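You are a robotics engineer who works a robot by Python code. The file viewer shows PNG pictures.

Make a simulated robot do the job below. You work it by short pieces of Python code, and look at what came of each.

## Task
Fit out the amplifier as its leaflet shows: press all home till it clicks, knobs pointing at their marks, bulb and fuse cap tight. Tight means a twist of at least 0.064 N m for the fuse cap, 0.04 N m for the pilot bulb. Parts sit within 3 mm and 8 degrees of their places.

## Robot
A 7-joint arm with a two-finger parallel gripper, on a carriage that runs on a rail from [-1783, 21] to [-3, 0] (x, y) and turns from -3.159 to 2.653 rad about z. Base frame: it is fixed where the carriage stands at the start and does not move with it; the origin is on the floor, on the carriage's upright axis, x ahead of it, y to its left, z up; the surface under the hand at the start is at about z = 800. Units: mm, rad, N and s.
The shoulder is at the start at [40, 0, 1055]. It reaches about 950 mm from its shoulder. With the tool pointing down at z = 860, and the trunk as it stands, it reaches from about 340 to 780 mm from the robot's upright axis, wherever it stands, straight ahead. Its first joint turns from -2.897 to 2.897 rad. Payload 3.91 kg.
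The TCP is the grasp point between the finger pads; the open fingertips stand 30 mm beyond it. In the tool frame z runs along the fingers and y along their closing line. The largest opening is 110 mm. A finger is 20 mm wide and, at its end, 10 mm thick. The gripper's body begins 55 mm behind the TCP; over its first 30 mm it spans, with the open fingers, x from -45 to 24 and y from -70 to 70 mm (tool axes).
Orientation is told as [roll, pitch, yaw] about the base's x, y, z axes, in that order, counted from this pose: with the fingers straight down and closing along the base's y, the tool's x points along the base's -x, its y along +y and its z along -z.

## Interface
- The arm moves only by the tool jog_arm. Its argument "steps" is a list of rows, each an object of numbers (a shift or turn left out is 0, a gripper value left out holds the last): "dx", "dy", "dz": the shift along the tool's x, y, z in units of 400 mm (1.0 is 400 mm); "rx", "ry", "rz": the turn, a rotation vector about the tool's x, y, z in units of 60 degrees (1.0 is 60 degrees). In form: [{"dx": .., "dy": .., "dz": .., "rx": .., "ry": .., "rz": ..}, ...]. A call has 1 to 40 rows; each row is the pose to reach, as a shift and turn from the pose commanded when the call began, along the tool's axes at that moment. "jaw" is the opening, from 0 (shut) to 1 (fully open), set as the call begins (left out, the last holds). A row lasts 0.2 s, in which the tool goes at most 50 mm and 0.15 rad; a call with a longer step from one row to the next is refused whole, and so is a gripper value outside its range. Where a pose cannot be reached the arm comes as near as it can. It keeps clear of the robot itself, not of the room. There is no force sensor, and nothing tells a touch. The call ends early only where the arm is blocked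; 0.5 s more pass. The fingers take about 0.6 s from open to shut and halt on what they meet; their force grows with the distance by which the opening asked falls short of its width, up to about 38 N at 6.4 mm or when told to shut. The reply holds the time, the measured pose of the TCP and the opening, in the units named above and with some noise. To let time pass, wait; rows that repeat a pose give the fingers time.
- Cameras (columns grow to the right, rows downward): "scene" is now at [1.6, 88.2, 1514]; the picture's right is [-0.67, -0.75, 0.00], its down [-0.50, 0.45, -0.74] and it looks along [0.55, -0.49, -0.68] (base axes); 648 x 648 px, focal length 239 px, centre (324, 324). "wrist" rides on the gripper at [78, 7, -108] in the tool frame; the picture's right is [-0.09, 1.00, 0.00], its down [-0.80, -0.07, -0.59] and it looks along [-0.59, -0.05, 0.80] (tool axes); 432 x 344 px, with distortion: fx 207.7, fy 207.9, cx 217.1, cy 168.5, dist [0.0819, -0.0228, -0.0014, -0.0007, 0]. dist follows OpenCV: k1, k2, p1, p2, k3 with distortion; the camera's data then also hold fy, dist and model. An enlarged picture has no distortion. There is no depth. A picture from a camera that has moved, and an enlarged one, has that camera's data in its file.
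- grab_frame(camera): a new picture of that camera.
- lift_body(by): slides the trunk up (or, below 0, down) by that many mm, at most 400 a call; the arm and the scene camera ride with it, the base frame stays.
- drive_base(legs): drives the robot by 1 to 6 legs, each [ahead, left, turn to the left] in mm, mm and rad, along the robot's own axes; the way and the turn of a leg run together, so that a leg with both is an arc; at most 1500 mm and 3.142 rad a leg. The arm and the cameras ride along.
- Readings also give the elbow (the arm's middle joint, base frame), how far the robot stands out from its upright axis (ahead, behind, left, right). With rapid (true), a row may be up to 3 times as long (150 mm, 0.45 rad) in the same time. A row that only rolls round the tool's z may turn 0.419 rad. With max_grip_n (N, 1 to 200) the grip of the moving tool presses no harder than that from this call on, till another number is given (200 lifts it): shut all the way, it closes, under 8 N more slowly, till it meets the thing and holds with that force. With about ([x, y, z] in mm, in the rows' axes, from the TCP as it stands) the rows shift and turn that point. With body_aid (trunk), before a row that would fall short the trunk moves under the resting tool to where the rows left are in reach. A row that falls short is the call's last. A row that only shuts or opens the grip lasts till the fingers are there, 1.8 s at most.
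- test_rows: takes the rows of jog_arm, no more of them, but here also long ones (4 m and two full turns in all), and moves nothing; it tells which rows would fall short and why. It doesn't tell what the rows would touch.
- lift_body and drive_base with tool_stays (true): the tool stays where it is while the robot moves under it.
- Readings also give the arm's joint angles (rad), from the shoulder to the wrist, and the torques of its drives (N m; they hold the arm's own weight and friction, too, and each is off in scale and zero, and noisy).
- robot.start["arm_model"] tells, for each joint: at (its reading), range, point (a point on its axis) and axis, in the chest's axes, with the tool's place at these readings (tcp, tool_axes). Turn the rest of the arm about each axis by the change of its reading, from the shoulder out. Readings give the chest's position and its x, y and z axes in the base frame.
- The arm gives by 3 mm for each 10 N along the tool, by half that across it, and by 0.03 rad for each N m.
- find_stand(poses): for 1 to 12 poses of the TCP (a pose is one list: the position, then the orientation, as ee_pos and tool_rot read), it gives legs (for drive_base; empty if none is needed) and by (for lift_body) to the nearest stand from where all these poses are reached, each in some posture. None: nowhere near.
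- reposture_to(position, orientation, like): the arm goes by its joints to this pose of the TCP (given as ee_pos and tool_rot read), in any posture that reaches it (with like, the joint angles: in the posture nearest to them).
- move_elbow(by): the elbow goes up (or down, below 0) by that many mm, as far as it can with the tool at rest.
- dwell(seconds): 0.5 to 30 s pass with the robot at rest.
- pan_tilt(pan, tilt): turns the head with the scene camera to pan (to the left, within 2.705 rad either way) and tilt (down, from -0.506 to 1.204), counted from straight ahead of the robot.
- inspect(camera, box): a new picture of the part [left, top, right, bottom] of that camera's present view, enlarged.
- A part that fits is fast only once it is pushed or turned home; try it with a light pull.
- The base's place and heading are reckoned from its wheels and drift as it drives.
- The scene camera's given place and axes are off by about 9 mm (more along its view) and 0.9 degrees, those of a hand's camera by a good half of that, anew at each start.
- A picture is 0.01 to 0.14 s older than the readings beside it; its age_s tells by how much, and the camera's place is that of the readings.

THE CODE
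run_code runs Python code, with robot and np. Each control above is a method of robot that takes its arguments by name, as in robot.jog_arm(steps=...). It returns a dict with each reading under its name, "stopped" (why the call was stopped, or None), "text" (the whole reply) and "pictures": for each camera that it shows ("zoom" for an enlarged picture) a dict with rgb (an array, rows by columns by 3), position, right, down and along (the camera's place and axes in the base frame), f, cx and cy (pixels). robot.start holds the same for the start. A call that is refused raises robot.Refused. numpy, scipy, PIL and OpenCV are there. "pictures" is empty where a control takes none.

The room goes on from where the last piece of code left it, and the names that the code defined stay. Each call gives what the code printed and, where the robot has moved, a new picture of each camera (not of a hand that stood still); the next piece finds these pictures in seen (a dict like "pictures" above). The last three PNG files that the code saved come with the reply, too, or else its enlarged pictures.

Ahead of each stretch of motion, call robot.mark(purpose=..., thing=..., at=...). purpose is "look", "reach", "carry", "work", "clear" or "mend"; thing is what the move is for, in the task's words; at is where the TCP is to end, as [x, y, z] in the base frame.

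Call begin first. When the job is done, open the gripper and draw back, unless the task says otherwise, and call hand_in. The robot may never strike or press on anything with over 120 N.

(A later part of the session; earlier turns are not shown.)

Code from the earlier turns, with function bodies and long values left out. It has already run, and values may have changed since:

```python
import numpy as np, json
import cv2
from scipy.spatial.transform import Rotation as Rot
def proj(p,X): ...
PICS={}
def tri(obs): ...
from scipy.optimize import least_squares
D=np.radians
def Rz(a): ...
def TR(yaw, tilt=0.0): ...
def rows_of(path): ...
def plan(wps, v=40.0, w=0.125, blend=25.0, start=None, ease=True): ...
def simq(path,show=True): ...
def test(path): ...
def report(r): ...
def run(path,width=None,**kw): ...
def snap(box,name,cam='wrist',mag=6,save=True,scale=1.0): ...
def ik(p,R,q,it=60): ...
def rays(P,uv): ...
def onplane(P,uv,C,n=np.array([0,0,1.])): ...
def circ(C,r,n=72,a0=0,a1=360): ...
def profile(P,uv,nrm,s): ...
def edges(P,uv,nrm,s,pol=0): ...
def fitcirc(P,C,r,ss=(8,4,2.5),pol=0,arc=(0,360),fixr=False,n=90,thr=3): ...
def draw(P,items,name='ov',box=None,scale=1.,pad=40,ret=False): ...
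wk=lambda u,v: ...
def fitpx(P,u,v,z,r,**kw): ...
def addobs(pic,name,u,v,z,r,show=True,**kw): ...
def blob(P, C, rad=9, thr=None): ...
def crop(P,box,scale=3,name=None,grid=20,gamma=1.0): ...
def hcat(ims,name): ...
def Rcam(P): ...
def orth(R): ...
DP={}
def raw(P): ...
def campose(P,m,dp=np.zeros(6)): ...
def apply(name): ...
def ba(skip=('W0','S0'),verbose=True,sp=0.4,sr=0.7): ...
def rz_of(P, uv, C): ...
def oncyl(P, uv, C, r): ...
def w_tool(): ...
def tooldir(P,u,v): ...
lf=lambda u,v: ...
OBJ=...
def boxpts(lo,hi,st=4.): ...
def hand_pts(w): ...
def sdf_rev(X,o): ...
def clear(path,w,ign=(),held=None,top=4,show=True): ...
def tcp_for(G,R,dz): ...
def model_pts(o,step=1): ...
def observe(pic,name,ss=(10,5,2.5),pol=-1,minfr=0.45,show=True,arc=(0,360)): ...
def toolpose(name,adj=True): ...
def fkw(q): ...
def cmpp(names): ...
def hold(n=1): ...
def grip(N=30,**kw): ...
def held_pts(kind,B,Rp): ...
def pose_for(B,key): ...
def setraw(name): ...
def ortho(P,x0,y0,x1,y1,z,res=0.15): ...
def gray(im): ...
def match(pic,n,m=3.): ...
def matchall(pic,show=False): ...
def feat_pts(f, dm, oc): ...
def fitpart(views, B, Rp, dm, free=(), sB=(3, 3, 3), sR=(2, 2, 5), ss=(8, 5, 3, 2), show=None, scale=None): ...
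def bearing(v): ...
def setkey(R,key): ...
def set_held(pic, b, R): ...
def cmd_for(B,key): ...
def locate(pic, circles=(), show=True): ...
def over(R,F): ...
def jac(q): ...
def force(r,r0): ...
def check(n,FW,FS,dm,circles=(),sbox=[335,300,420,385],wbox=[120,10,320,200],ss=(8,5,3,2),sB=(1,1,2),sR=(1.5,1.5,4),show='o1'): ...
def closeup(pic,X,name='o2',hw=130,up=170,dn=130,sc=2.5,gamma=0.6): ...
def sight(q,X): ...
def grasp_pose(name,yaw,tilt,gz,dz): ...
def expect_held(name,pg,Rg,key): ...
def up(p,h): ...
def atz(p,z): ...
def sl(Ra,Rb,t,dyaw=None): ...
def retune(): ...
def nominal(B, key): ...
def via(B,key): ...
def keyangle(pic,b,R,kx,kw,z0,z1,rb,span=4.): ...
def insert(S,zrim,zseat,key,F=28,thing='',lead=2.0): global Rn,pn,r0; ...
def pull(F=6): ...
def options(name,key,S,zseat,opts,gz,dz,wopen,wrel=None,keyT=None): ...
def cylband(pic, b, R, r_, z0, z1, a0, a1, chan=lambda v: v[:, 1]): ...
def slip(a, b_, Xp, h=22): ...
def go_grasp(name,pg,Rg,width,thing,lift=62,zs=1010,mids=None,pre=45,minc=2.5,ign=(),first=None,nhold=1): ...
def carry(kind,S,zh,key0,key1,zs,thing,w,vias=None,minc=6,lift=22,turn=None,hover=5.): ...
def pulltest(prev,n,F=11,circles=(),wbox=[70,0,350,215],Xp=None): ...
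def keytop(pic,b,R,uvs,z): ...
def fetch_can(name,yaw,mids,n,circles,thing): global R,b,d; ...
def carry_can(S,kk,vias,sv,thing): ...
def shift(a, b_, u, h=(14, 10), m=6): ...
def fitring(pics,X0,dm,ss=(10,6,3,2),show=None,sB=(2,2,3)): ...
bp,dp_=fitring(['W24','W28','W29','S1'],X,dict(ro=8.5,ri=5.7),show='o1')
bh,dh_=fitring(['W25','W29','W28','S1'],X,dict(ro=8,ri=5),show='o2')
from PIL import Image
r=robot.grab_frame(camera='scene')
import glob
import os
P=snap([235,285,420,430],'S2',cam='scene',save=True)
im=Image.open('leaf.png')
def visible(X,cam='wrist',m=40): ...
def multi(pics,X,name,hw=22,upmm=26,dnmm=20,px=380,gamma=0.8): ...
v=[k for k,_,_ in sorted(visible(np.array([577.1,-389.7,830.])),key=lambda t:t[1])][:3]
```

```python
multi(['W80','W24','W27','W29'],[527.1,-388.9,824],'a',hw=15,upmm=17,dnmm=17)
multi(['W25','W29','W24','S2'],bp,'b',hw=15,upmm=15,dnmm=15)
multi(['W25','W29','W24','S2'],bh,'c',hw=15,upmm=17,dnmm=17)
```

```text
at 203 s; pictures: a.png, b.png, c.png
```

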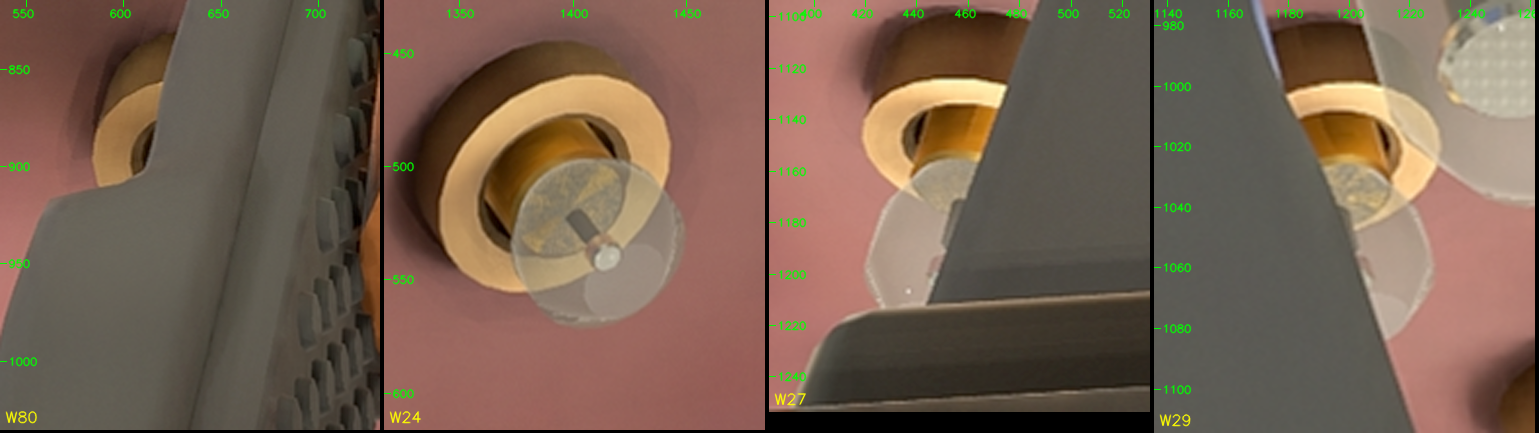

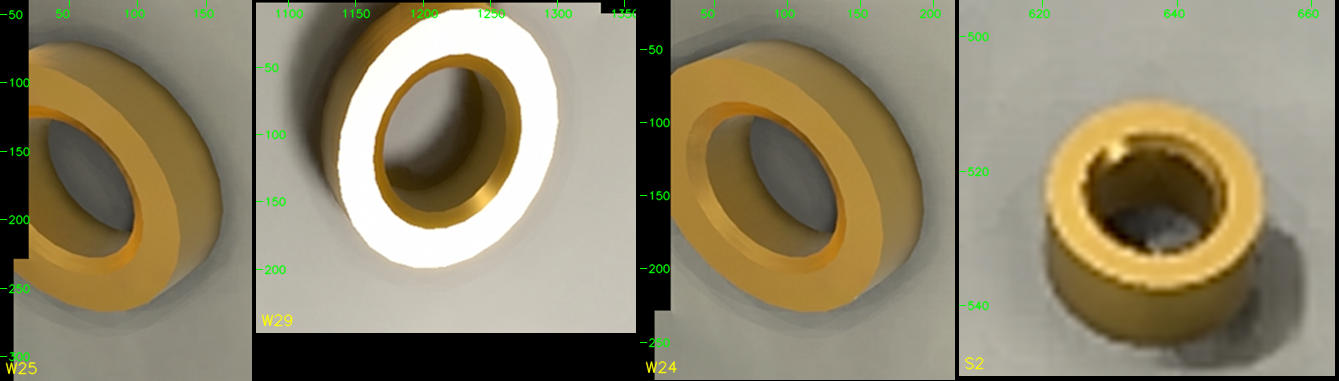

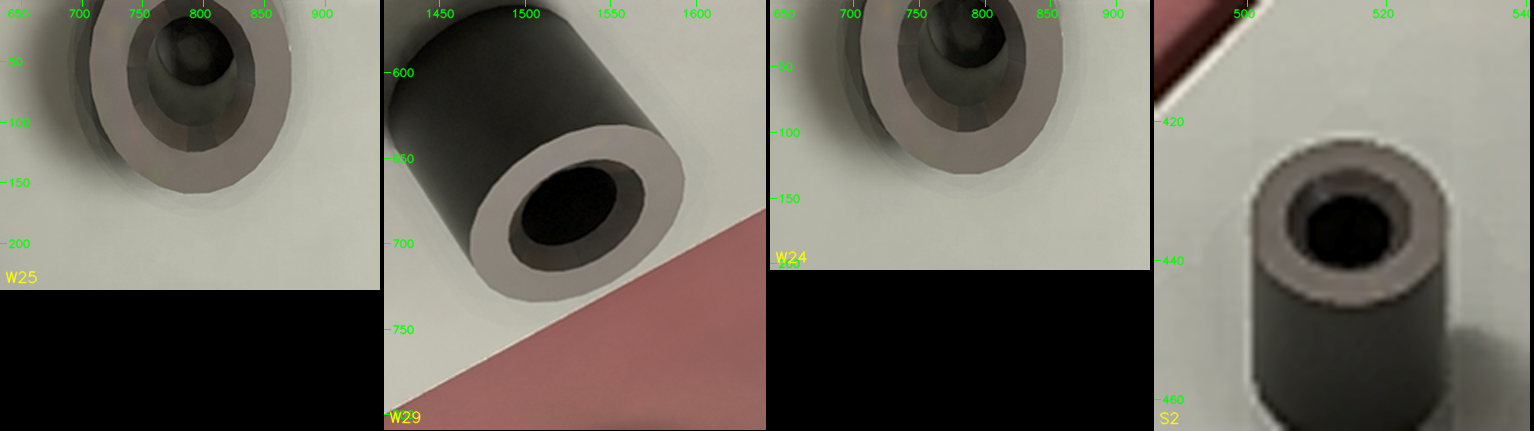

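```python
Ff=[('c','h','rt',0,355),('c','h2','r',95,265),('s',24.5,29,'r')]
dmf=dict(h=31.2,rt=2.35,h2=30.4,r=3.15)
bf,Rf,dmf=fitpart({'W51':Ff,'W23':Ff,'W80':Ff,'S2':[('c','h2','r',95,265),('s',12,29,'r')]},[577.1,-389.7,810.8],np.eye(3),dmf,free=['h','rt','h2','r'],sB=(1,1,.01),sR=(.5,.5,.1),ss=(8,5,3,2),show='a')
print(fitring(['W51','S2'],[577.1,-389.7,821.7],dict(ro=7.6,ri=4.1),ss=(6,4,3,2),show='b'))
print(fitring(['W24','S2','W27'],[527.1,-388.9,818.5],dict(ro=9.0,ri=5.5),ss=(6,4,3,2),show='c'))
```

```text
B [ 577.07 -389.61  810.8 ] +- [0.17 0.24 0.01] axis lean(deg x,y) [0.03 0.08] +- [0.44 0.31] key 360.0 +-0.1 {'h': 31.87, 'rt': 2.39, 'h2': 31.05, 'r': 3.16}  W51 med 0.48 in 0.87; W23 med 0.35 in 0.98; W80 med 0.56 in 0.89; S2 med 0.35 in 0.87;
B [ 577.16 -389.68  822.24] +- [0.04 0.09 0.19] axis lean(deg x,y) [-0.  0.] +- [0.01 0.01] key 360.0 +-1.0 {'ro': 7.98, 'ri': 4.45}  W51 med 0.31 in 0.65; S2 med 0.18 in 0.96;
(array([ 577.16, -389.68,  822.24]), {'ro': np.float64(7.977579813891422), 'ri': np.float64(4.4535228303959284)})
B [ 527.87 -389.88  816.34] +- [0.1  0.12 0.2 ] axis lean(deg x,y) [-0. -0.] +- [0.01 0.01] key 360.0 +-1.0 {'ro': 9.01, 'ri': 5.96}  W24 med 0.15 in 0.88; S2 med 0.20 in 0.92; W27 med 1.16 in 0.20;
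(array([ 527.87, -389.88,  816.34]), {'ro': np.float64(9.010621685768095), 'ri': np.float64(5.9576058989887875)})
at 203 s; pictures: b.png, c.png
```

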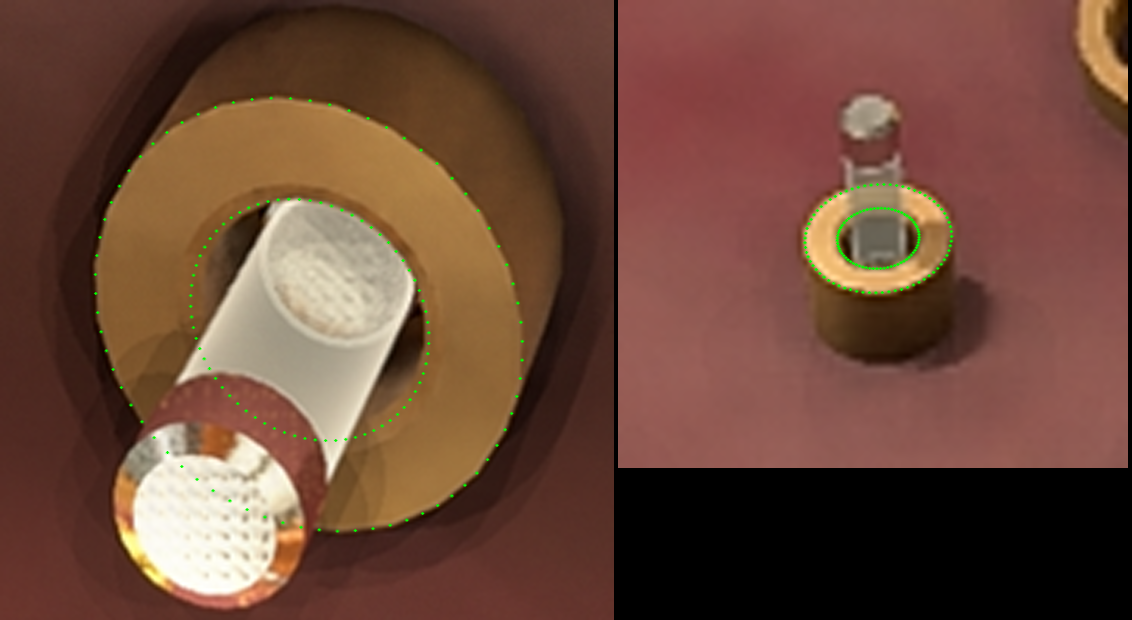

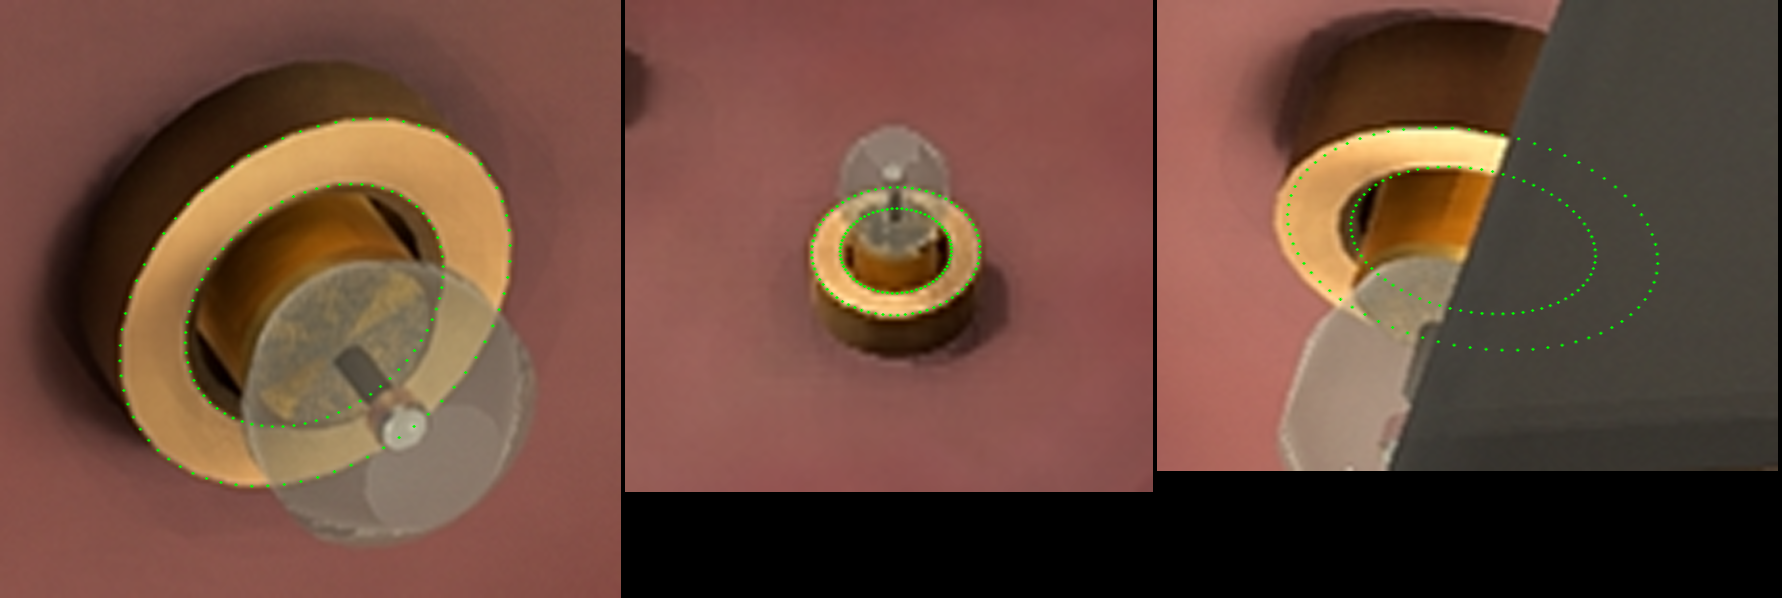

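```python
X,e=tri([(PICS['W51'],120,99.5),(PICS['W24'],1414.5,540.5),(PICS['S2'],485,313.3)]);print(X,e)
X2,e=tri([(PICS['W51'],120,99.5),(PICS['W24'],1414.5,540.5),(PICS['S2'],485,313.3),(PICS['W31'],686,1030)]);print(X2,e)
ims=[crop(PICS['W51'],[30,0,300,200],3.2,None,gamma=0.8),crop(PICS['W24'],[1330,440,1460,580],4.6,None,gamma=.8)]
hcat(ims,'a')
hcat([crop(PICS['W27'],[410,1095,500,1220],5,None,gamma=.8),crop(PICS['W29'],[1160,975,1240,1095],5,None,gamma=.8),crop(PICS['W31'],[660,910,760,1070],4,None,gamma=.8)],'b')
```

```text
[ 527.3  -389.03  830.36] [0.1, 0.2, 0.1]
[ 527.3  -389.11  830.18] [0.2, 0.3, 0.1, 0.1]
at 203 s; pictures: a.png, b.png
```

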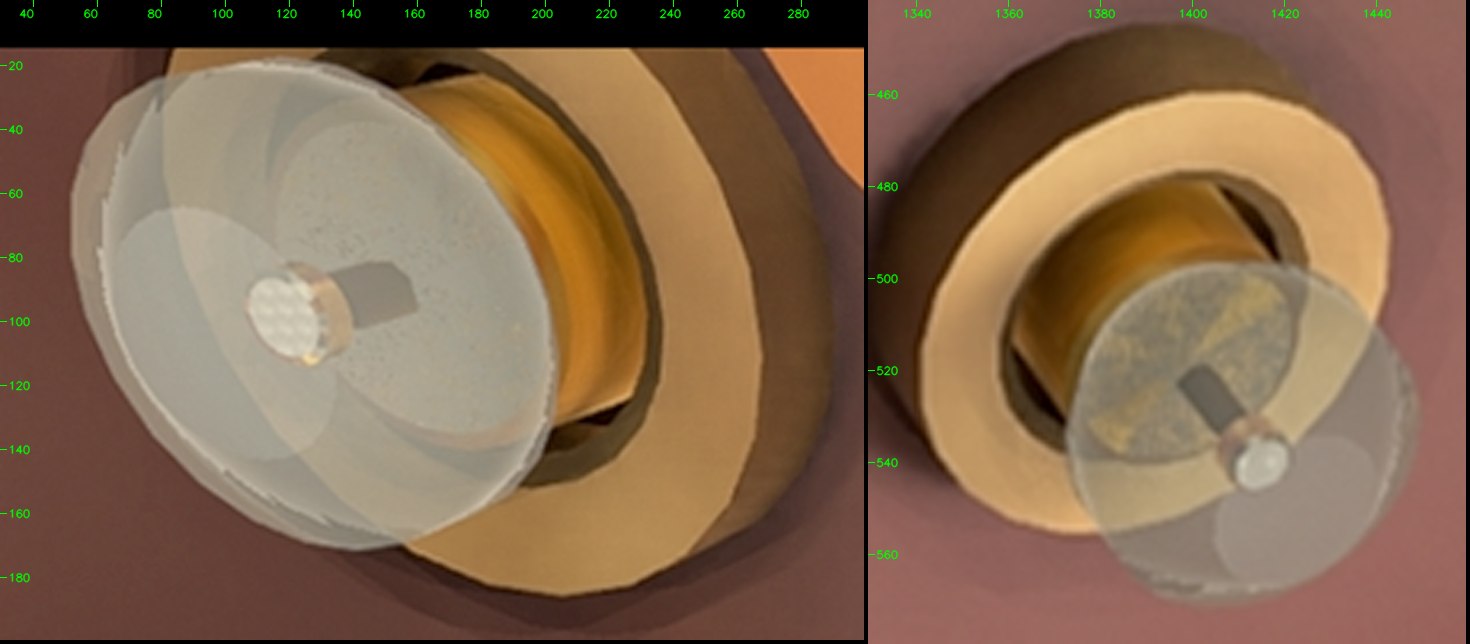

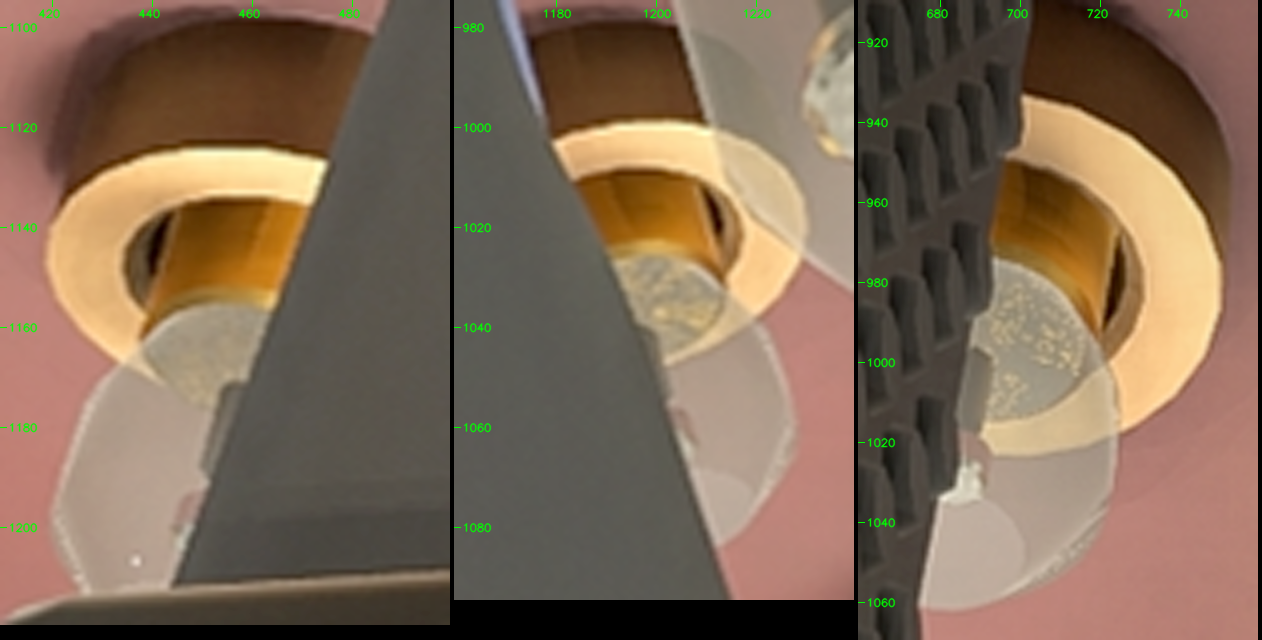

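```python
C=[527.3,-389.1]
print(rz_of(PICS['W27'],np.array([[420,1198],[424.5,1180],[439,1162],[438,1160],[443,1139]]),C)-[0,810.6])
print(rz_of(PICS['W29'],np.array([[1228,1060],[1224,1045],[1213,1031],[1209,1012]]),C)-[0,810.6])
Fb=[('c','ht','rt',0,355),('c','h1','rg',100,260),('c','h0','rg',-60,60),('c','hb','rb',0,355),('c','hf','rf',0,355)]
dmb=dict(ht=24.,rt=3.,h1=21.5,h0=16.,rg=6.,hb=12.,rb=3.9,hf=19.6,rf=0.9,r=4.5)
bb,Rb,dmb=fitpart({'W51':Fb,'W24':Fb+[('s',7,10.5,'r')],'S2':[('c','h1','rg',100,260),('s',6.5,10,'r')]},[527.3,-389.1,810.6],np.eye(3),dmb,free=list(dmb),sB=(1,1,.01),sR=(.3,.3,.1),ss=(6,4,3,2),show='a')
multi(['W51','W36','W24','S2'],[571.5,-442.5,828],'b',hw=20,upmm=22,dnmm=22)
```

```text
[[-5.99 19.75]
 [-6.13 15.42]
 [-4.4  10.42]
 [-4.7  10.  ]
 [-4.91  4.65]]
[[ 5.42 20.09]
 [ 5.5  15.37]
 [ 3.97 10.25]
 [ 4.3   4.03]]
B [ 527.34 -388.76  810.6 ] +- [0.05 0.08 0.01] axis lean(deg x,y) [-0.12 -0.06] +- [0.22 0.16] key 360.0 +-0.1 {'ht': 24.26, 'rt': 3.06, 'h1': 20.23, 'h0': 15.27, 'rg': 5.74, 'hb': 11.29, 'rb': 3.96, 'hf': 20.19, 'rf': 0.95, 'r': 4.72}  W51 med 0.25 in 0.84; W24 med 1.00 in 0.50; S2 med 0.46 in 0.75;
at 203 s; pictures: a.png, b.png
```

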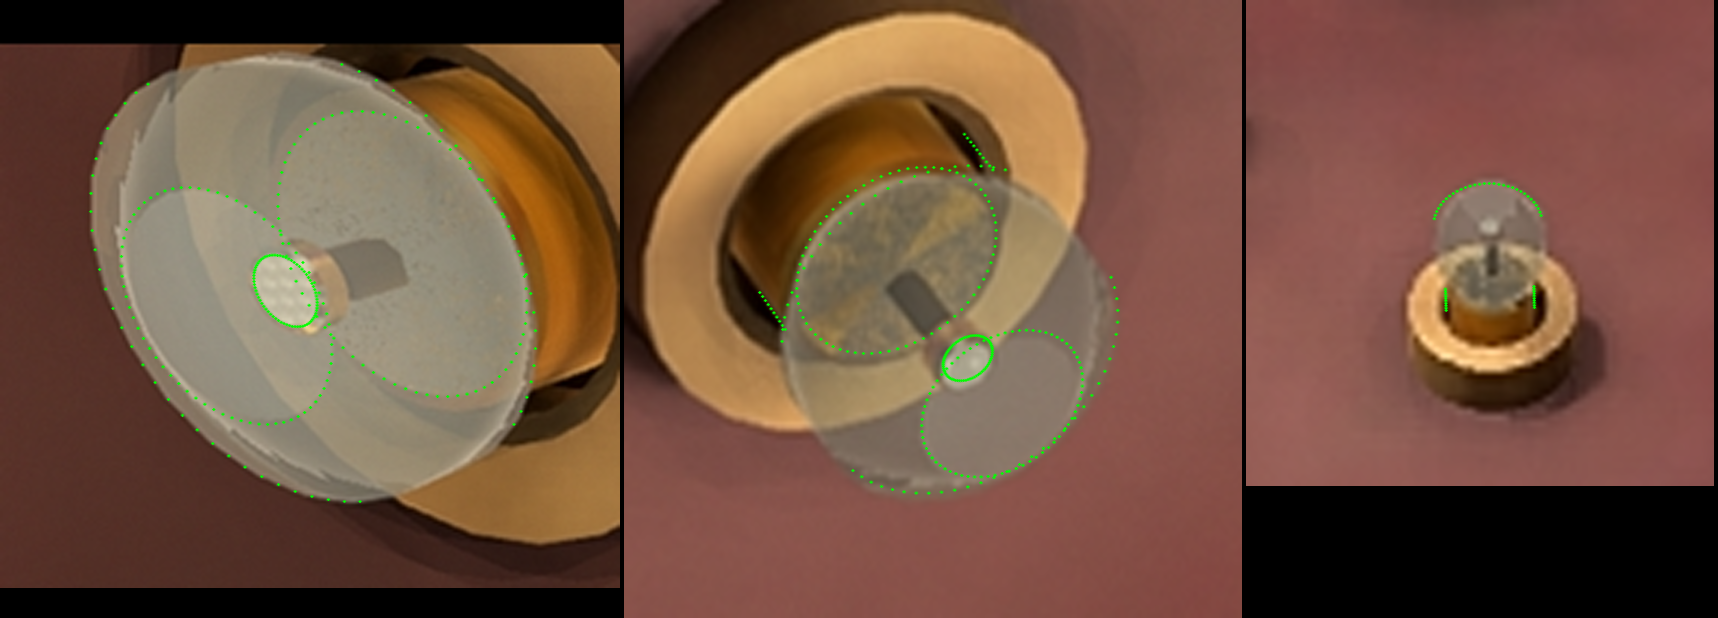

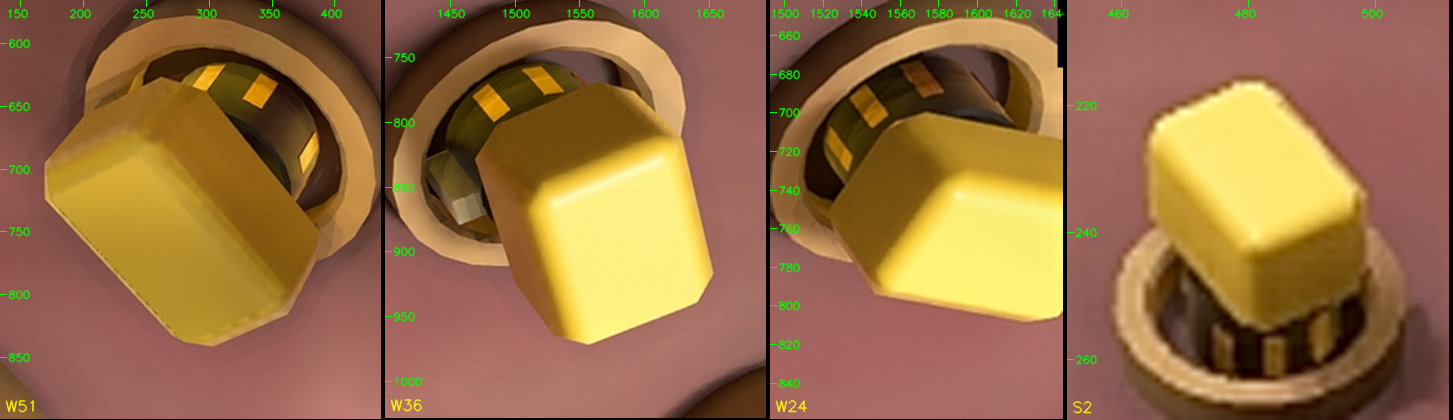

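```python
# plug: silhouette of a chamfered box
from scipy.spatial import ConvexHull
def boxverts(a,b,z0,z1,c):
    V=[]
    for sx in(1,-1):
        for sy in(1,-1):
            for z,s in((z0,1),(z1,-1)):
                V+=[(sx*a,sy*(b-c),z+s*c),(sx*(a-c),sy*b,z+s*c),(sx*(a-c),sy*(b-c),z)]
    return np.array(V,float)
def yellowmask(P,u,rad):
    im=P['rgb'].astype(float);R_,G_,B_=im[...,0],im[...,1],im[...,2]
    return (G_-B_)/(R_+G_+B_+1)
top=onplane(PICS['S2'],np.array([[464.8,223],[482,216.5],[498,235],[481,242]]),[0,0,838]);print(top,top.mean(0),bearing(top[1]-top[0]),bearing(top[2]-top[3]),bearing(top[3]-top[0]),np.linalg.norm(top[1]-top[0]),np.linalg.norm(top[3]-top[0]))
print(fitring(['W51','W36','S2'],[571.5,-442.5,816.5],dict(ro=14.5,ri=11.5),ss=(12,8,5,3,2),show='a'))
bs,ds=fitring(['W25','W29','W24','W28','S2'],[392,-296.8,867],dict(ro=11.5,ri=9.3),ss=(10,6,3,2),show='b');print(bs,ds)
```

```text
[[ 582.98 -438.55  838.  ]
 [ 577.59 -450.26  838.  ]
 [ 558.44 -443.    838.  ]
 [ 563.47 -431.19  838.  ]] [ 570.62 -440.75  838.  ] 245.25987619746542 246.95153885796447 159.31713765517327 12.8924526219109 20.861644303521913
B [ 571.47 -441.64  816.31] +- [0.04 0.03 0.07] axis lean(deg x,y) [0. 0.] +- [0.01 0.01] key 360.0 +-1.0 {'ro': 15.44, 'ri': 12.36}  W51 med 0.68 in 0.53; W36 med 0.37 in 0.73; S2 med 0.26 in 0.82;
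(array([ 571.47, -441.64,  816.31]), {'ro': np.float64(15.441691050714113), 'ri': np.float64(12.36441793201378)})
B [ 392.83 -296.81  865.74] +- [0.01 0.01 0.03] axis lean(deg x,y) [-0. -0.] +- [0.01 0.01] key 0.0 +-1.0 {'ro': 11.44, 'ri': 9.23}  W25 med 0.31 in 0.85; W29 med 0.21 in 0.91; W24 med 0.39 in 0.75; W28 med 0.21 in 0.90; S2 med 0.13 in 0.91;
[ 392.83 -296.81  865.74] {'ro': np.float64(11.441492664082496), 'ri': np.float64(9.234010530191258)}
at 203 s; pictures: a.png
```

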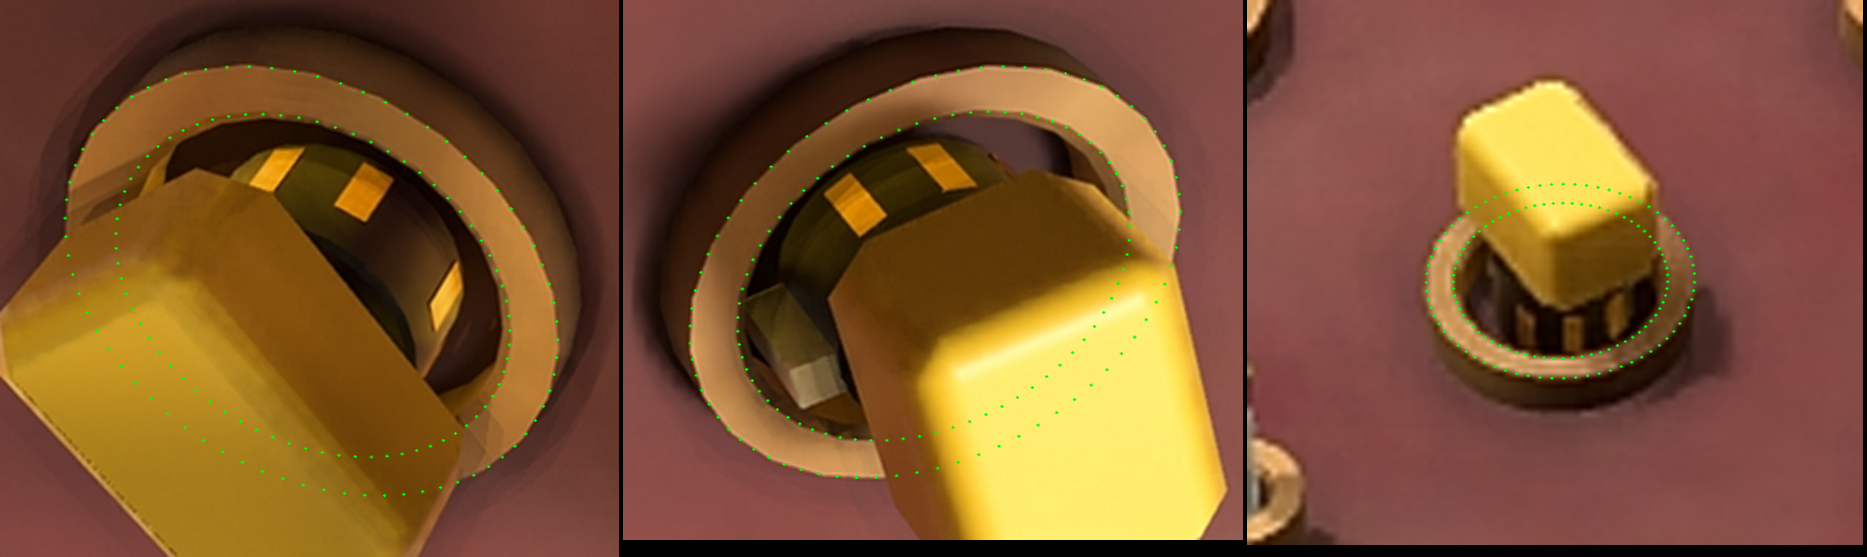

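```python
def fithull(pics,B,R,vf,dm,free,sB=(2,2,.01),sR=(.3,.3,5),ss=(10,6,3,2),show=None,keep=None):
    x=np.r_[np.zeros(6),[dm[k] for k in free]];d0=x[6:].copy();B=np.array(B,float)
    def un(x): return B+x[:3],Rot.from_rotvec(D(x[3:6])).as_matrix()@R,{**dm,**dict(zip(free,x[6:]))}
    def vs(x): b,R_,d=un(x);return vf(d)@R_.T+b
    for s in ss:
        E={}
        for pic in pics:
            P=PICS[pic];V=vs(x);uv=proj(P,V);h=ConvexHull(uv).vertices;I=[];J=[];T=[]
            for i,j in zip(h,np.roll(h,-1)):
                L=np.linalg.norm(V[i]-V[j])
                if L<3: continue
                for t in np.linspace(.12,.88,int(L)): I.append(i);J.append(j);T.append(t)
            I,J,T=np.array(I),np.array(J),np.array(T)[:,None]
            u=uv[I]*(1-T)+uv[J]*T;t=uv[J]-uv[I];nr=np.stack([t[:,1],-t[:,0]],1);nr/=np.linalg.norm(nr,axis=1)[:,None]
            e,m=edges(P,u,nr,s if P['cam']=='wrist' else max(1.5,s/3));ok=(m>2)*1.0
            ok*=(u[:,0]>5)&(u[:,1]>20)&(u[:,0]<P['rgb'].shape[1]-25)&(u[:,1]<P['rgb'].shape[0]-10)
            E[pic]=(I,J,T,e,nr,ok)
        def rs(x,pic):
            I,J,T,e,nr,ok=E[pic];uv=proj(PICS[pic],vs(x));return ((uv[I]*(1-T)+uv[J]*T-e)*nr).sum(1)*ok
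        def f(x):
            o=[]
            for pic in pics:
                r_=rs(x,pic)/((0.7 if PICS[pic]['cam']=='wrist' else 0.35)*max(1,s/3));o.append(0.4*r_/np.sqrt(np.sqrt(1+r_**2)*np.sqrt(1+(r_/3)**2)))
            return np.r_[np.concatenate(o),x[:3]/sB,x[3:6]/sR,(x[6:]-d0)/1.5]
        so=least_squares(f,x,method='lm');x=so.x
    b,R_,d=un(x);cov=np.sqrt(np.diag(np.linalg.inv(so.jac.T@so.jac)))
    print('B',b,'+-',cov[:3],'lean',np.degrees(R_[:2,2]),'key %.1f +-%.1f'%(bearing(R_[:,0]),cov[5]),{k:round(float(d[k]),2) for k in free},[(p,round(float(np.median(np.abs(rs(x,p)))),2)) for p in pics])
    if show:
        ims=[]
        for pic in pics:
            I,J,T,*_=E[pic];V=vs(x);X=V[I]*(1-T)+V[J]*T;u=proj(PICS[pic],X);ims.append(draw(PICS[pic],[X,V],scale=min(6,400/(np.ptp(u[:,0])+60)),pad=30,ret=True))
        hcat(ims,show)
    return b,R_,d
pv=lambda d:boxverts(d['a'],d['b'],d['z0'],d['z1'],d['c'])
dmp=dict(a=7.,b=11.,z0=14.,z1=26.,c=1.8)
bq,Rq,dmp=fithull(['W51','W36','W24','S2'],[571.45,-441.65,810.6],Rz(D(67.)),pv,dmp,list(dmp),ss=(16,12,8,5,3,2),show='a')
crop(PICS['W36'],[1410,790,1510,900],6,'b',gamma=0.6)
print(onplane(PICS['W36'],np.array([[1451,858],[1468,853],[1475,872],[1457,878]]),[0,0,822.6])-bq)
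multi(['W25','W29','W24','S2'],bs,'c',hw=16,upmm=17,dnmm=17,gamma=0.6)
```

```text
B [ 571.47 -441.64  810.6 ] +- [0.09 0.1  0.01] lean [0.01 0.  ] key 69.2 +-0.3 {'a': 8.0, 'b': 12.02, 'z0': 11.62, 'z1': 27.67, 'c': 3.01} [('W51', 0.19), ('W36', 0.08), ('W24', 0.56), ('S2', 0.18)]
[[ -7.01  -8.95  12.  ]
 [ -5.88  -6.94  12.  ]
 [ -2.44  -8.14  12.  ]
 [ -3.55 -10.36  12.  ]]
at 203 s; pictures: a.png, b.png, c.png
```

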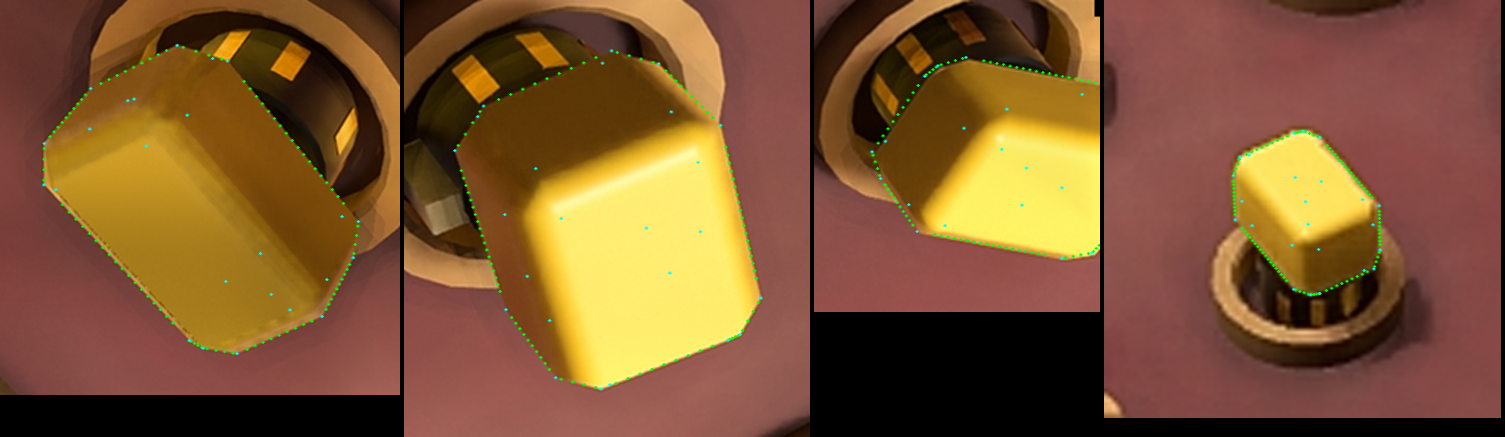

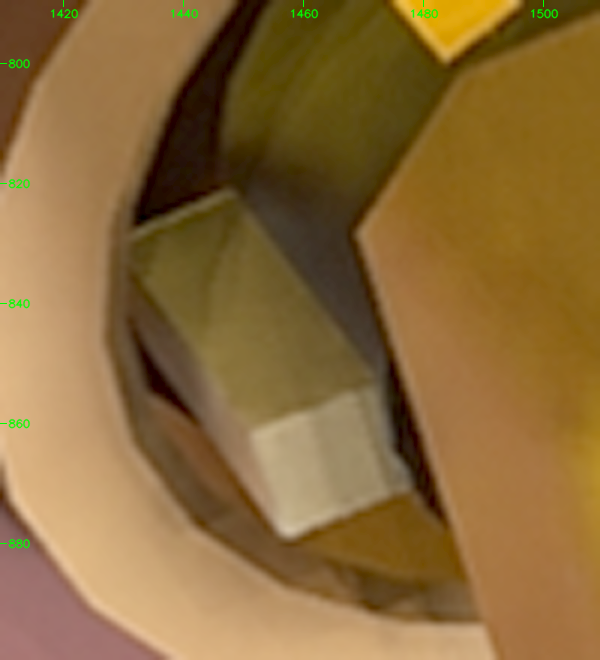

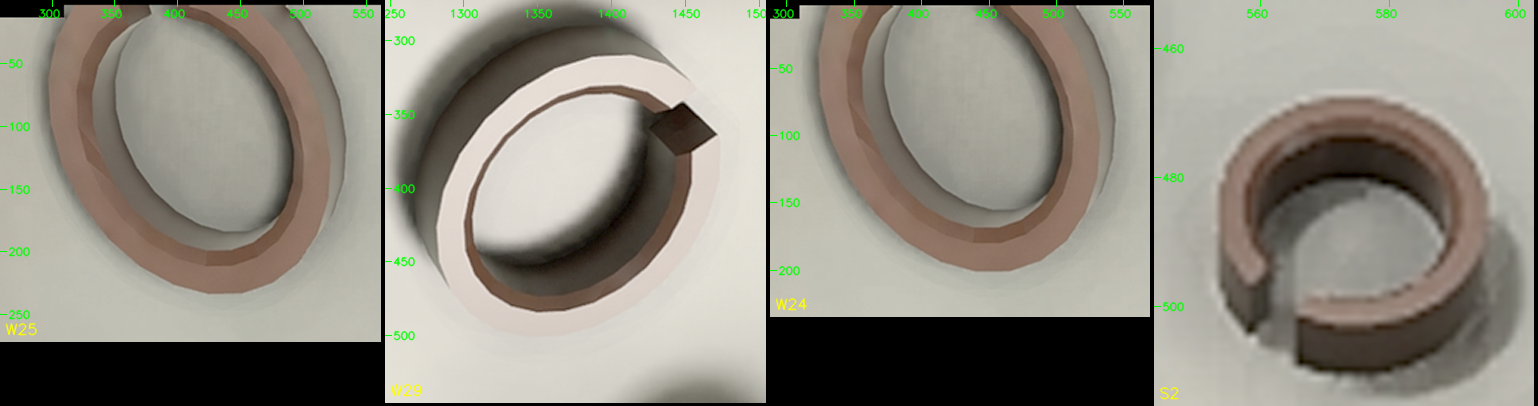

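```python
multi(['W80','W31','W27','S2'],[543.7,-304,826],'a',hw=19,upmm=24,dnmm=24)
multi(['W51','W23','W27','S2'],[588,-333,819],'b',hw=16,upmm=18,dnmm=18,gamma=0.55)
multi(['W44','W74','W34','S2'],[308.8,-295.7,865],'c',hw=13,upmm=15,dnmm=15,gamma=0.8)
```

```text
at 203 s; pictures: a.png, b.png, c.png
```

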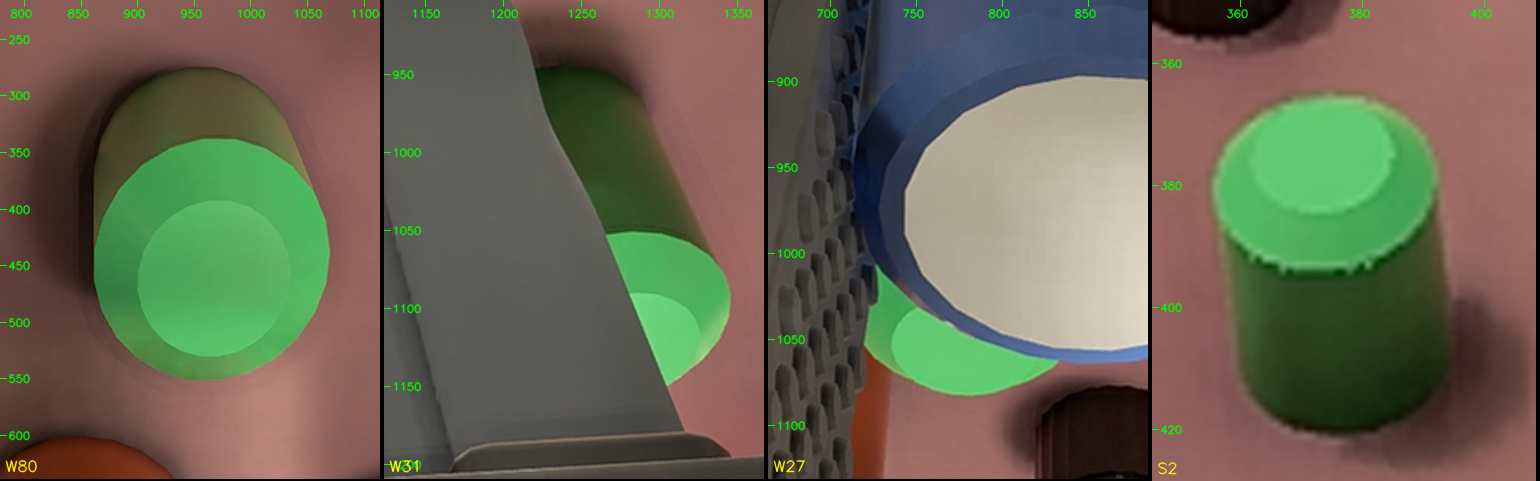

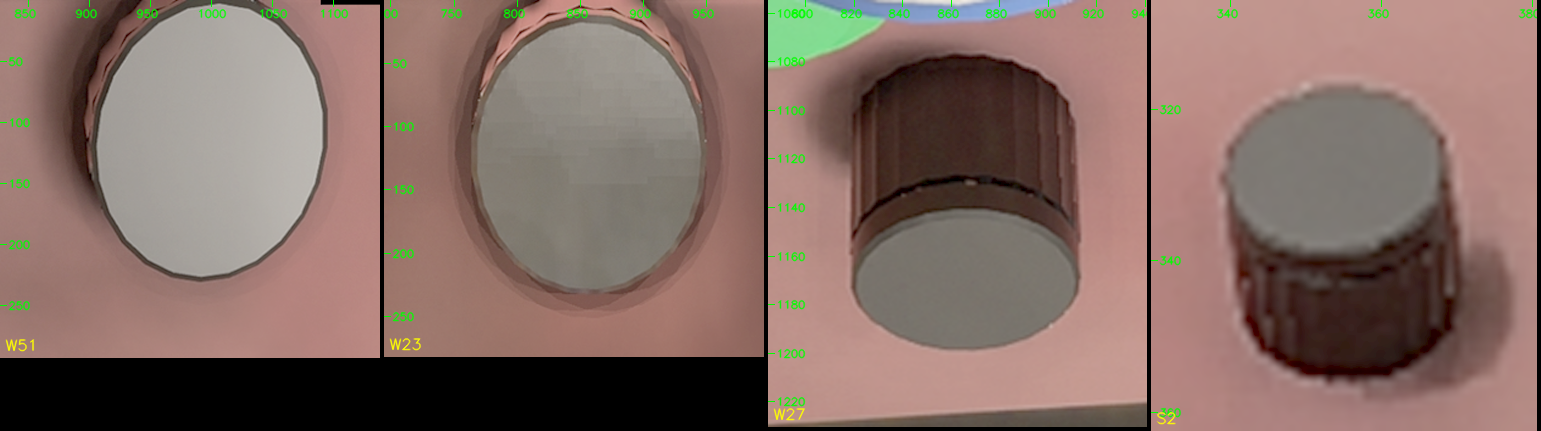

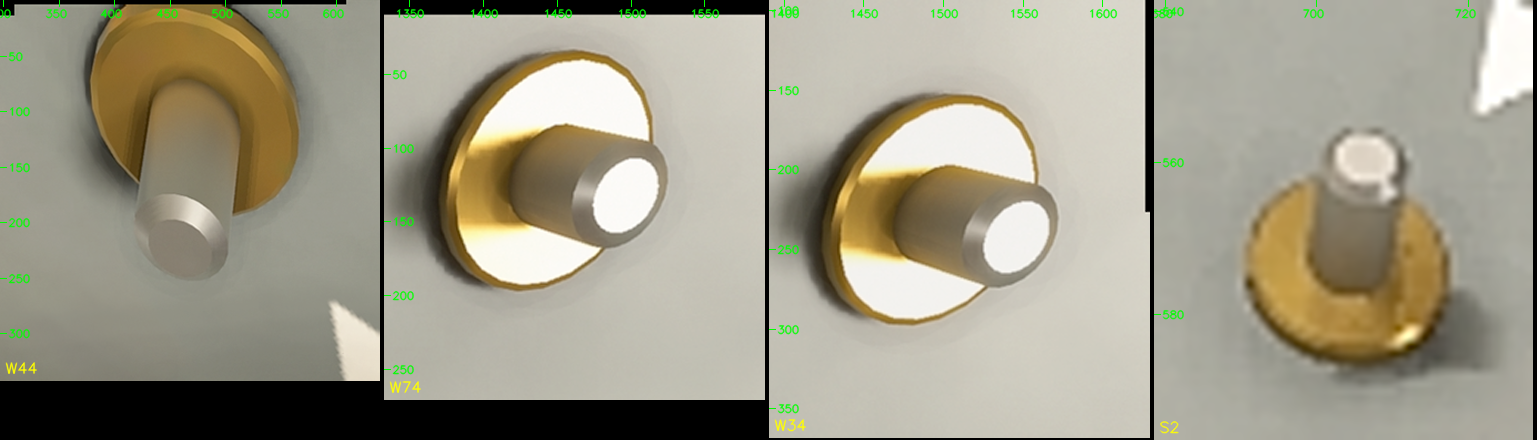

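```python
Fj=[('c','h','rt',0,355),('c','h1','r',0,355),('c',0,'r',-70,70)]
dmj=dict(h=34.,rt=7.,h1=29.,r=11.)
bj,Rj,dmj=fitpart({'W80':Fj,'S2':Fj+[('s',2,27,'r')],'W31':[('c','h','rt',20,140),('c','h1','r',0,140),('c',0,'r',5,70),('s',2,27,'r',(1,))]},[543.7,-304,810.4],np.eye(3),dmj,free=list(dmj),sB=(2,2,.3),sR=(.01,.01,.1),ss=(16,10,6,3,2),show='a')
Fc=[('c','h','rt',0,355),('c',0,'r',-70,70),('s',1,13,'r')]
dmc=dict(h=18.,rt=9.2,r=9.8)
bc,Rc_,dmc=fitpart({'W51':[('c','h','rt',60,300)],'W23':[('c','h','rt',60,300)],'W27':Fc,'S2':Fc},[588,-333,810.4],np.eye(3),dmc,free=list(dmc),sB=(2,2,.3),sR=(.01,.01,.1),ss=(12,8,5,3,2),show='b')
Fs=[('c','h','rt',0,355),('c','h0','rd',-110,110),('c','h0','r',-70,70),('s',4,11,'r')]
SH=[]
for i,(x,y,pics) in enumerate([(308.8,-295.7,['W74','W34','W84','W90','W44','S2']),(258.8,-295.05,['W74','W34','W39','W49','W65','W72','S2']),(208.8,-294.4,['W39','W65','W72','W74','W84','S2']),(158.8,-293.75,['W39','W38','W72','W71','S2'])]):
    dms=dict(h=14.,rt=2.1,h0=2.,rd=6.5,r=3.)
    b,R,dms=fitpart({p:Fs for p in pics},[x,y,857.8],np.eye(3),dms,free=list(dms),sB=(1,1,.01),sR=(.01,.01,.1),ss=(8,5,3,2),show='c' if i==3 else None,scale=1.5);SH.append(b)
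```

```text
B [ 544.44 -302.39  810.33] +- [0.05 0.06 0.18] axis lean(deg x,y) [-0.  0.] +- [0.01 0.01] key 360.0 +-0.1 {'h': 34.14, 'rt': 7.9, 'h1': 26.87, 'r': 10.95}  W80 med 0.33 in 0.69; S2 med 0.23 in 0.71; W31 med 1.12 in 0.01;
B [ 587.89 -331.86  810.23] +- [0.04 0.03 0.15] axis lean(deg x,y) [0. 0.] +- [0.01 0.01] key 0.0 +-0.1 {'h': 16.8, 'rt': 9.01, 'r': 9.43}  W51 med 0.30 in 0.98; W23 med 0.29 in 1.00; W27 med 0.58 in 0.66; S2 med 0.23 in 0.93;
B [ 308.78 -295.73  857.8 ] +- [0.01 0.01 0.01] axis lean(deg x,y) [0. 0.] +- [0.01 0.01] key 0.0 +-0.1 {'h': 15.94, 'rt': 2.01, 'h0': 3.0, 'rd': 6.49, 'r': 2.98}  W74 med 0.17 in 0.96; W34 med 0.59 in 0.82; W84 med 0.17 in 0.98; W90 med 0.23 in 0.96; W44 med 0.35 in 0.80; S2 med 0.17 in 0.90;
B [ 258.75 -295.09  857.8 ] +- [0.01 0.01 0.01] axis lean(deg x,y) [-0.  0.] +- [0.01 0.01] key 0.0 +-0.1 {'h': 15.88, 'rt': 2.0, 'h0': 2.94, 'rd': 6.48, 'r': 2.98}  W74 med 0.23 in 0.99; W34 med 0.58 in 0.81; W39 med 0.36 in 0.77; W49 med 0.32 in 0.77; W65 med 0.19 in 0.89; W72 med 0.18 in 0.90; S2 med 0.27 in 0.88;
B [ 208.7  -294.44  857.8 ] +- [0.01 0.01 0.01] axis lean(deg x,y) [-0.  0.] +- [0.01 0.01] key 0.0 +-0.1 {'h': 15.93, 'rt': 1.99, 'h0': 2.92, 'rd': 6.47, 'r': 2.98}  W39 med 0.27 in 0.88; W65 med 0.11 in 0.93; W72 med 0.17 in 0.84; W74 med 0.17 in 0.93; W84 med 0.18 in 0.93; S2 med 0.40 in 0.72;
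B [ 158.63 -293.82  857.8 ] +- [0.02 0.01 0.01] axis lean(deg x,y) [ 0. -0.] +- [0.01 0.01] key 360.0 +-0.1 {'h': 15.79, 'rt': 2.0, 'h0': 2.96, 'rd': 6.49, 'r': 2.95}  W39 med 0.18 in 0.87; W38 med 0.21 in 0.81; W72 med 0.19 in 0.75; W71 med 0.31 in 0.74; S2 med 0.24 in 0.78;
at 203 s; pictures: a.png, c.png
```

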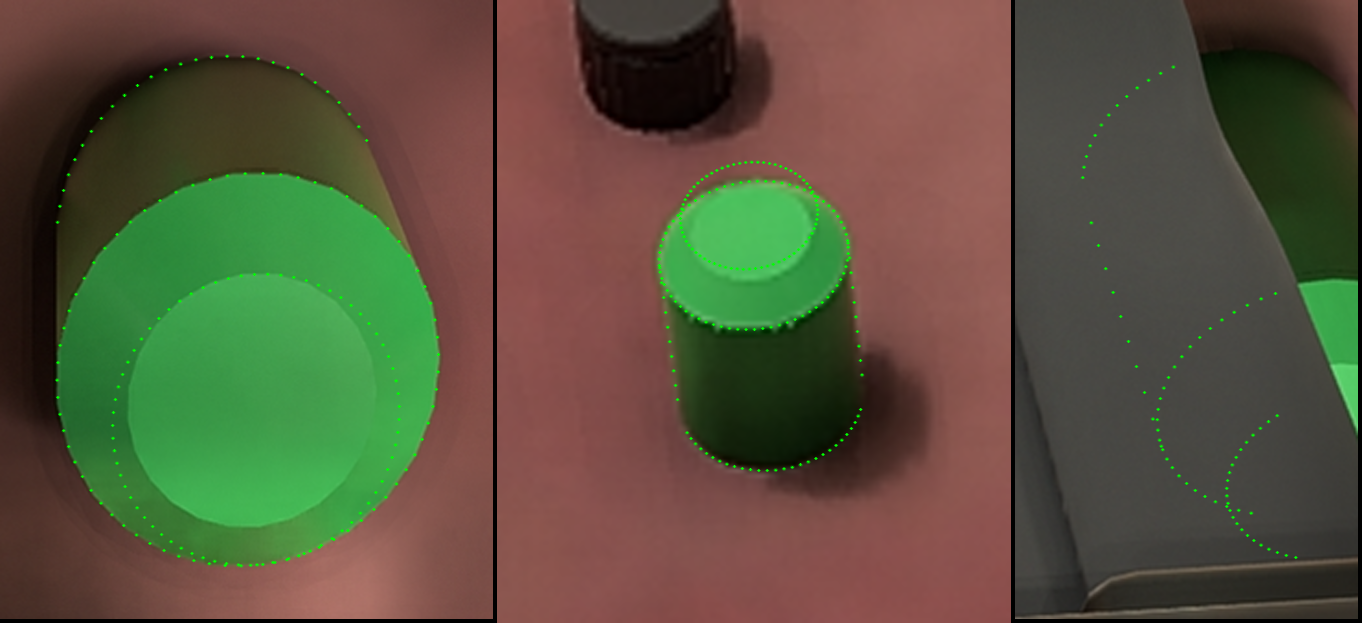

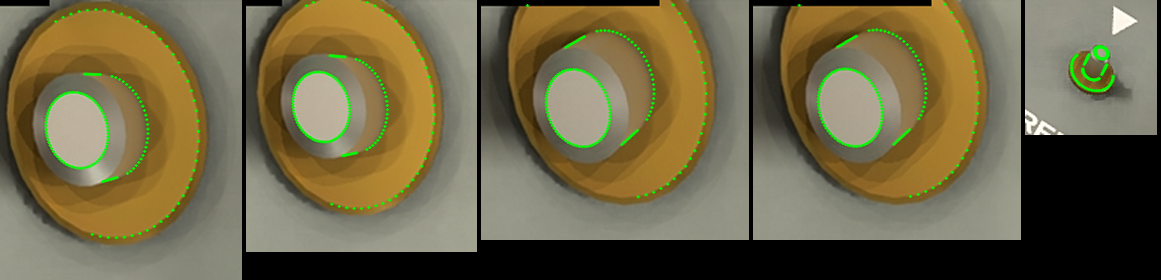

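```python
dmj=dict(h=31.,rt=7.,h1=27.,r=11.)
bj,Rj,dmj=fitpart({'W80':Fj,'S2':Fj+[('s',2,25,'r')],'W31':[('c','h','rt',-140,-20),('c','h1','r',-140,0),('c',0,'r',-70,-5),('s',2,25,'r',(-1,))]},[544.4,-302.4,810.3],np.eye(3),dmj,free=list(dmj),sB=(2,2,.3),sR=(.01,.01,.1),ss=(8,5,3,2),show=None)
Fk=[('c','h','rt',0,355),('c',0,'r',-70,70),('s',1,14,'r')]
KN={}
for n,pics in dict(knob1=['W46','W23','W2','S2'],knob2=['W23','W2','S2'],knob3=['W51','W23','W2','S2'],knob4=['W80','W27','W31','S2']).items():
    dmk=dict(h=17.6,rt=12.3,r=13.)
    b,R,dmk=fitpart({p:Fk for p in pics},[OBJ[n][1],OBJ[n][2],810.3],np.eye(3),dmk,free=list(dmk),sB=(2,2,.3),sR=(.01,.01,.1),ss=(8,5,3,2));KN[n]=b
multi(['W46','W23','W2','S2'],KN['knob1']+[0,0,10],'a',hw=19,upmm=20,dnmm=20)
multi(['W80','W27','W31','S2'],KN['knob4']+[0,0,10],'b',hw=19,upmm=20,dnmm=20)
```

```text
B [ 544.46 -302.43  810.26] +- [0.03 0.04 0.14] axis lean(deg x,y) [-0.  0.] +- [0.01 0.01] key 0.0 +-0.1 {'h': 30.86, 'rt': 6.97, 'h1': 26.8, 'r': 10.96}  W80 med 0.20 in 0.97; S2 med 0.14 in 0.87; W31 med 1.25 in 0.31;
B [ 753.5  -279.03  810.35] +- [0.11 0.02 0.16] axis lean(deg x,y) [-0. -0.] +- [0.01 0.01] key 360.0 +-0.1 {'h': 17.45, 'rt': 12.95, 'r': 13.16}  W46 med 0.31 in 0.83; W23 med 0.64 in 0.34; W2 med 0.15 in 0.78; S2 med 0.17 in 0.94;
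B [ 703.57 -278.32  810.29] +- [0.11 0.04 0.18] axis lean(deg x,y) [-0. -0.] +- [0.01 0.01] key 0.0 +-0.1 {'h': 17.58, 'rt': 12.96, 'r': 12.89}  W23 med 0.37 in 0.82; W2 med 0.20 in 0.87; S2 med 0.17 in 0.91;
B [ 642.49 -287.55  810.68] +- [0.06 0.03 0.15] axis lean(deg x,y) [-0. -0.] +- [0.01 0.01] key 0.0 +-0.1 {'h': 17.18, 'rt': 12.95, 'r': 13.15}  W51 med 0.51 in 0.61; W23 med 0.33 in 0.88; W2 med 0.25 in 0.87; S2 med 0.15 in 0.93;
B [ 579.05 -258.82  810.32] +- [0.06 0.04 0.15] axis lean(deg x,y) [-0. -0.] +- [0.01 0.01] key 0.0 +-0.1 {'h': 17.26, 'rt': 12.96, 'r': 12.95}  W80 med 0.83 in 0.51; W27 med 1.30 in 0.20; W31 med 0.93 in 0.31; S2 med 0.22 in 0.94;
at 203 s; pictures: a.png, b.png
```

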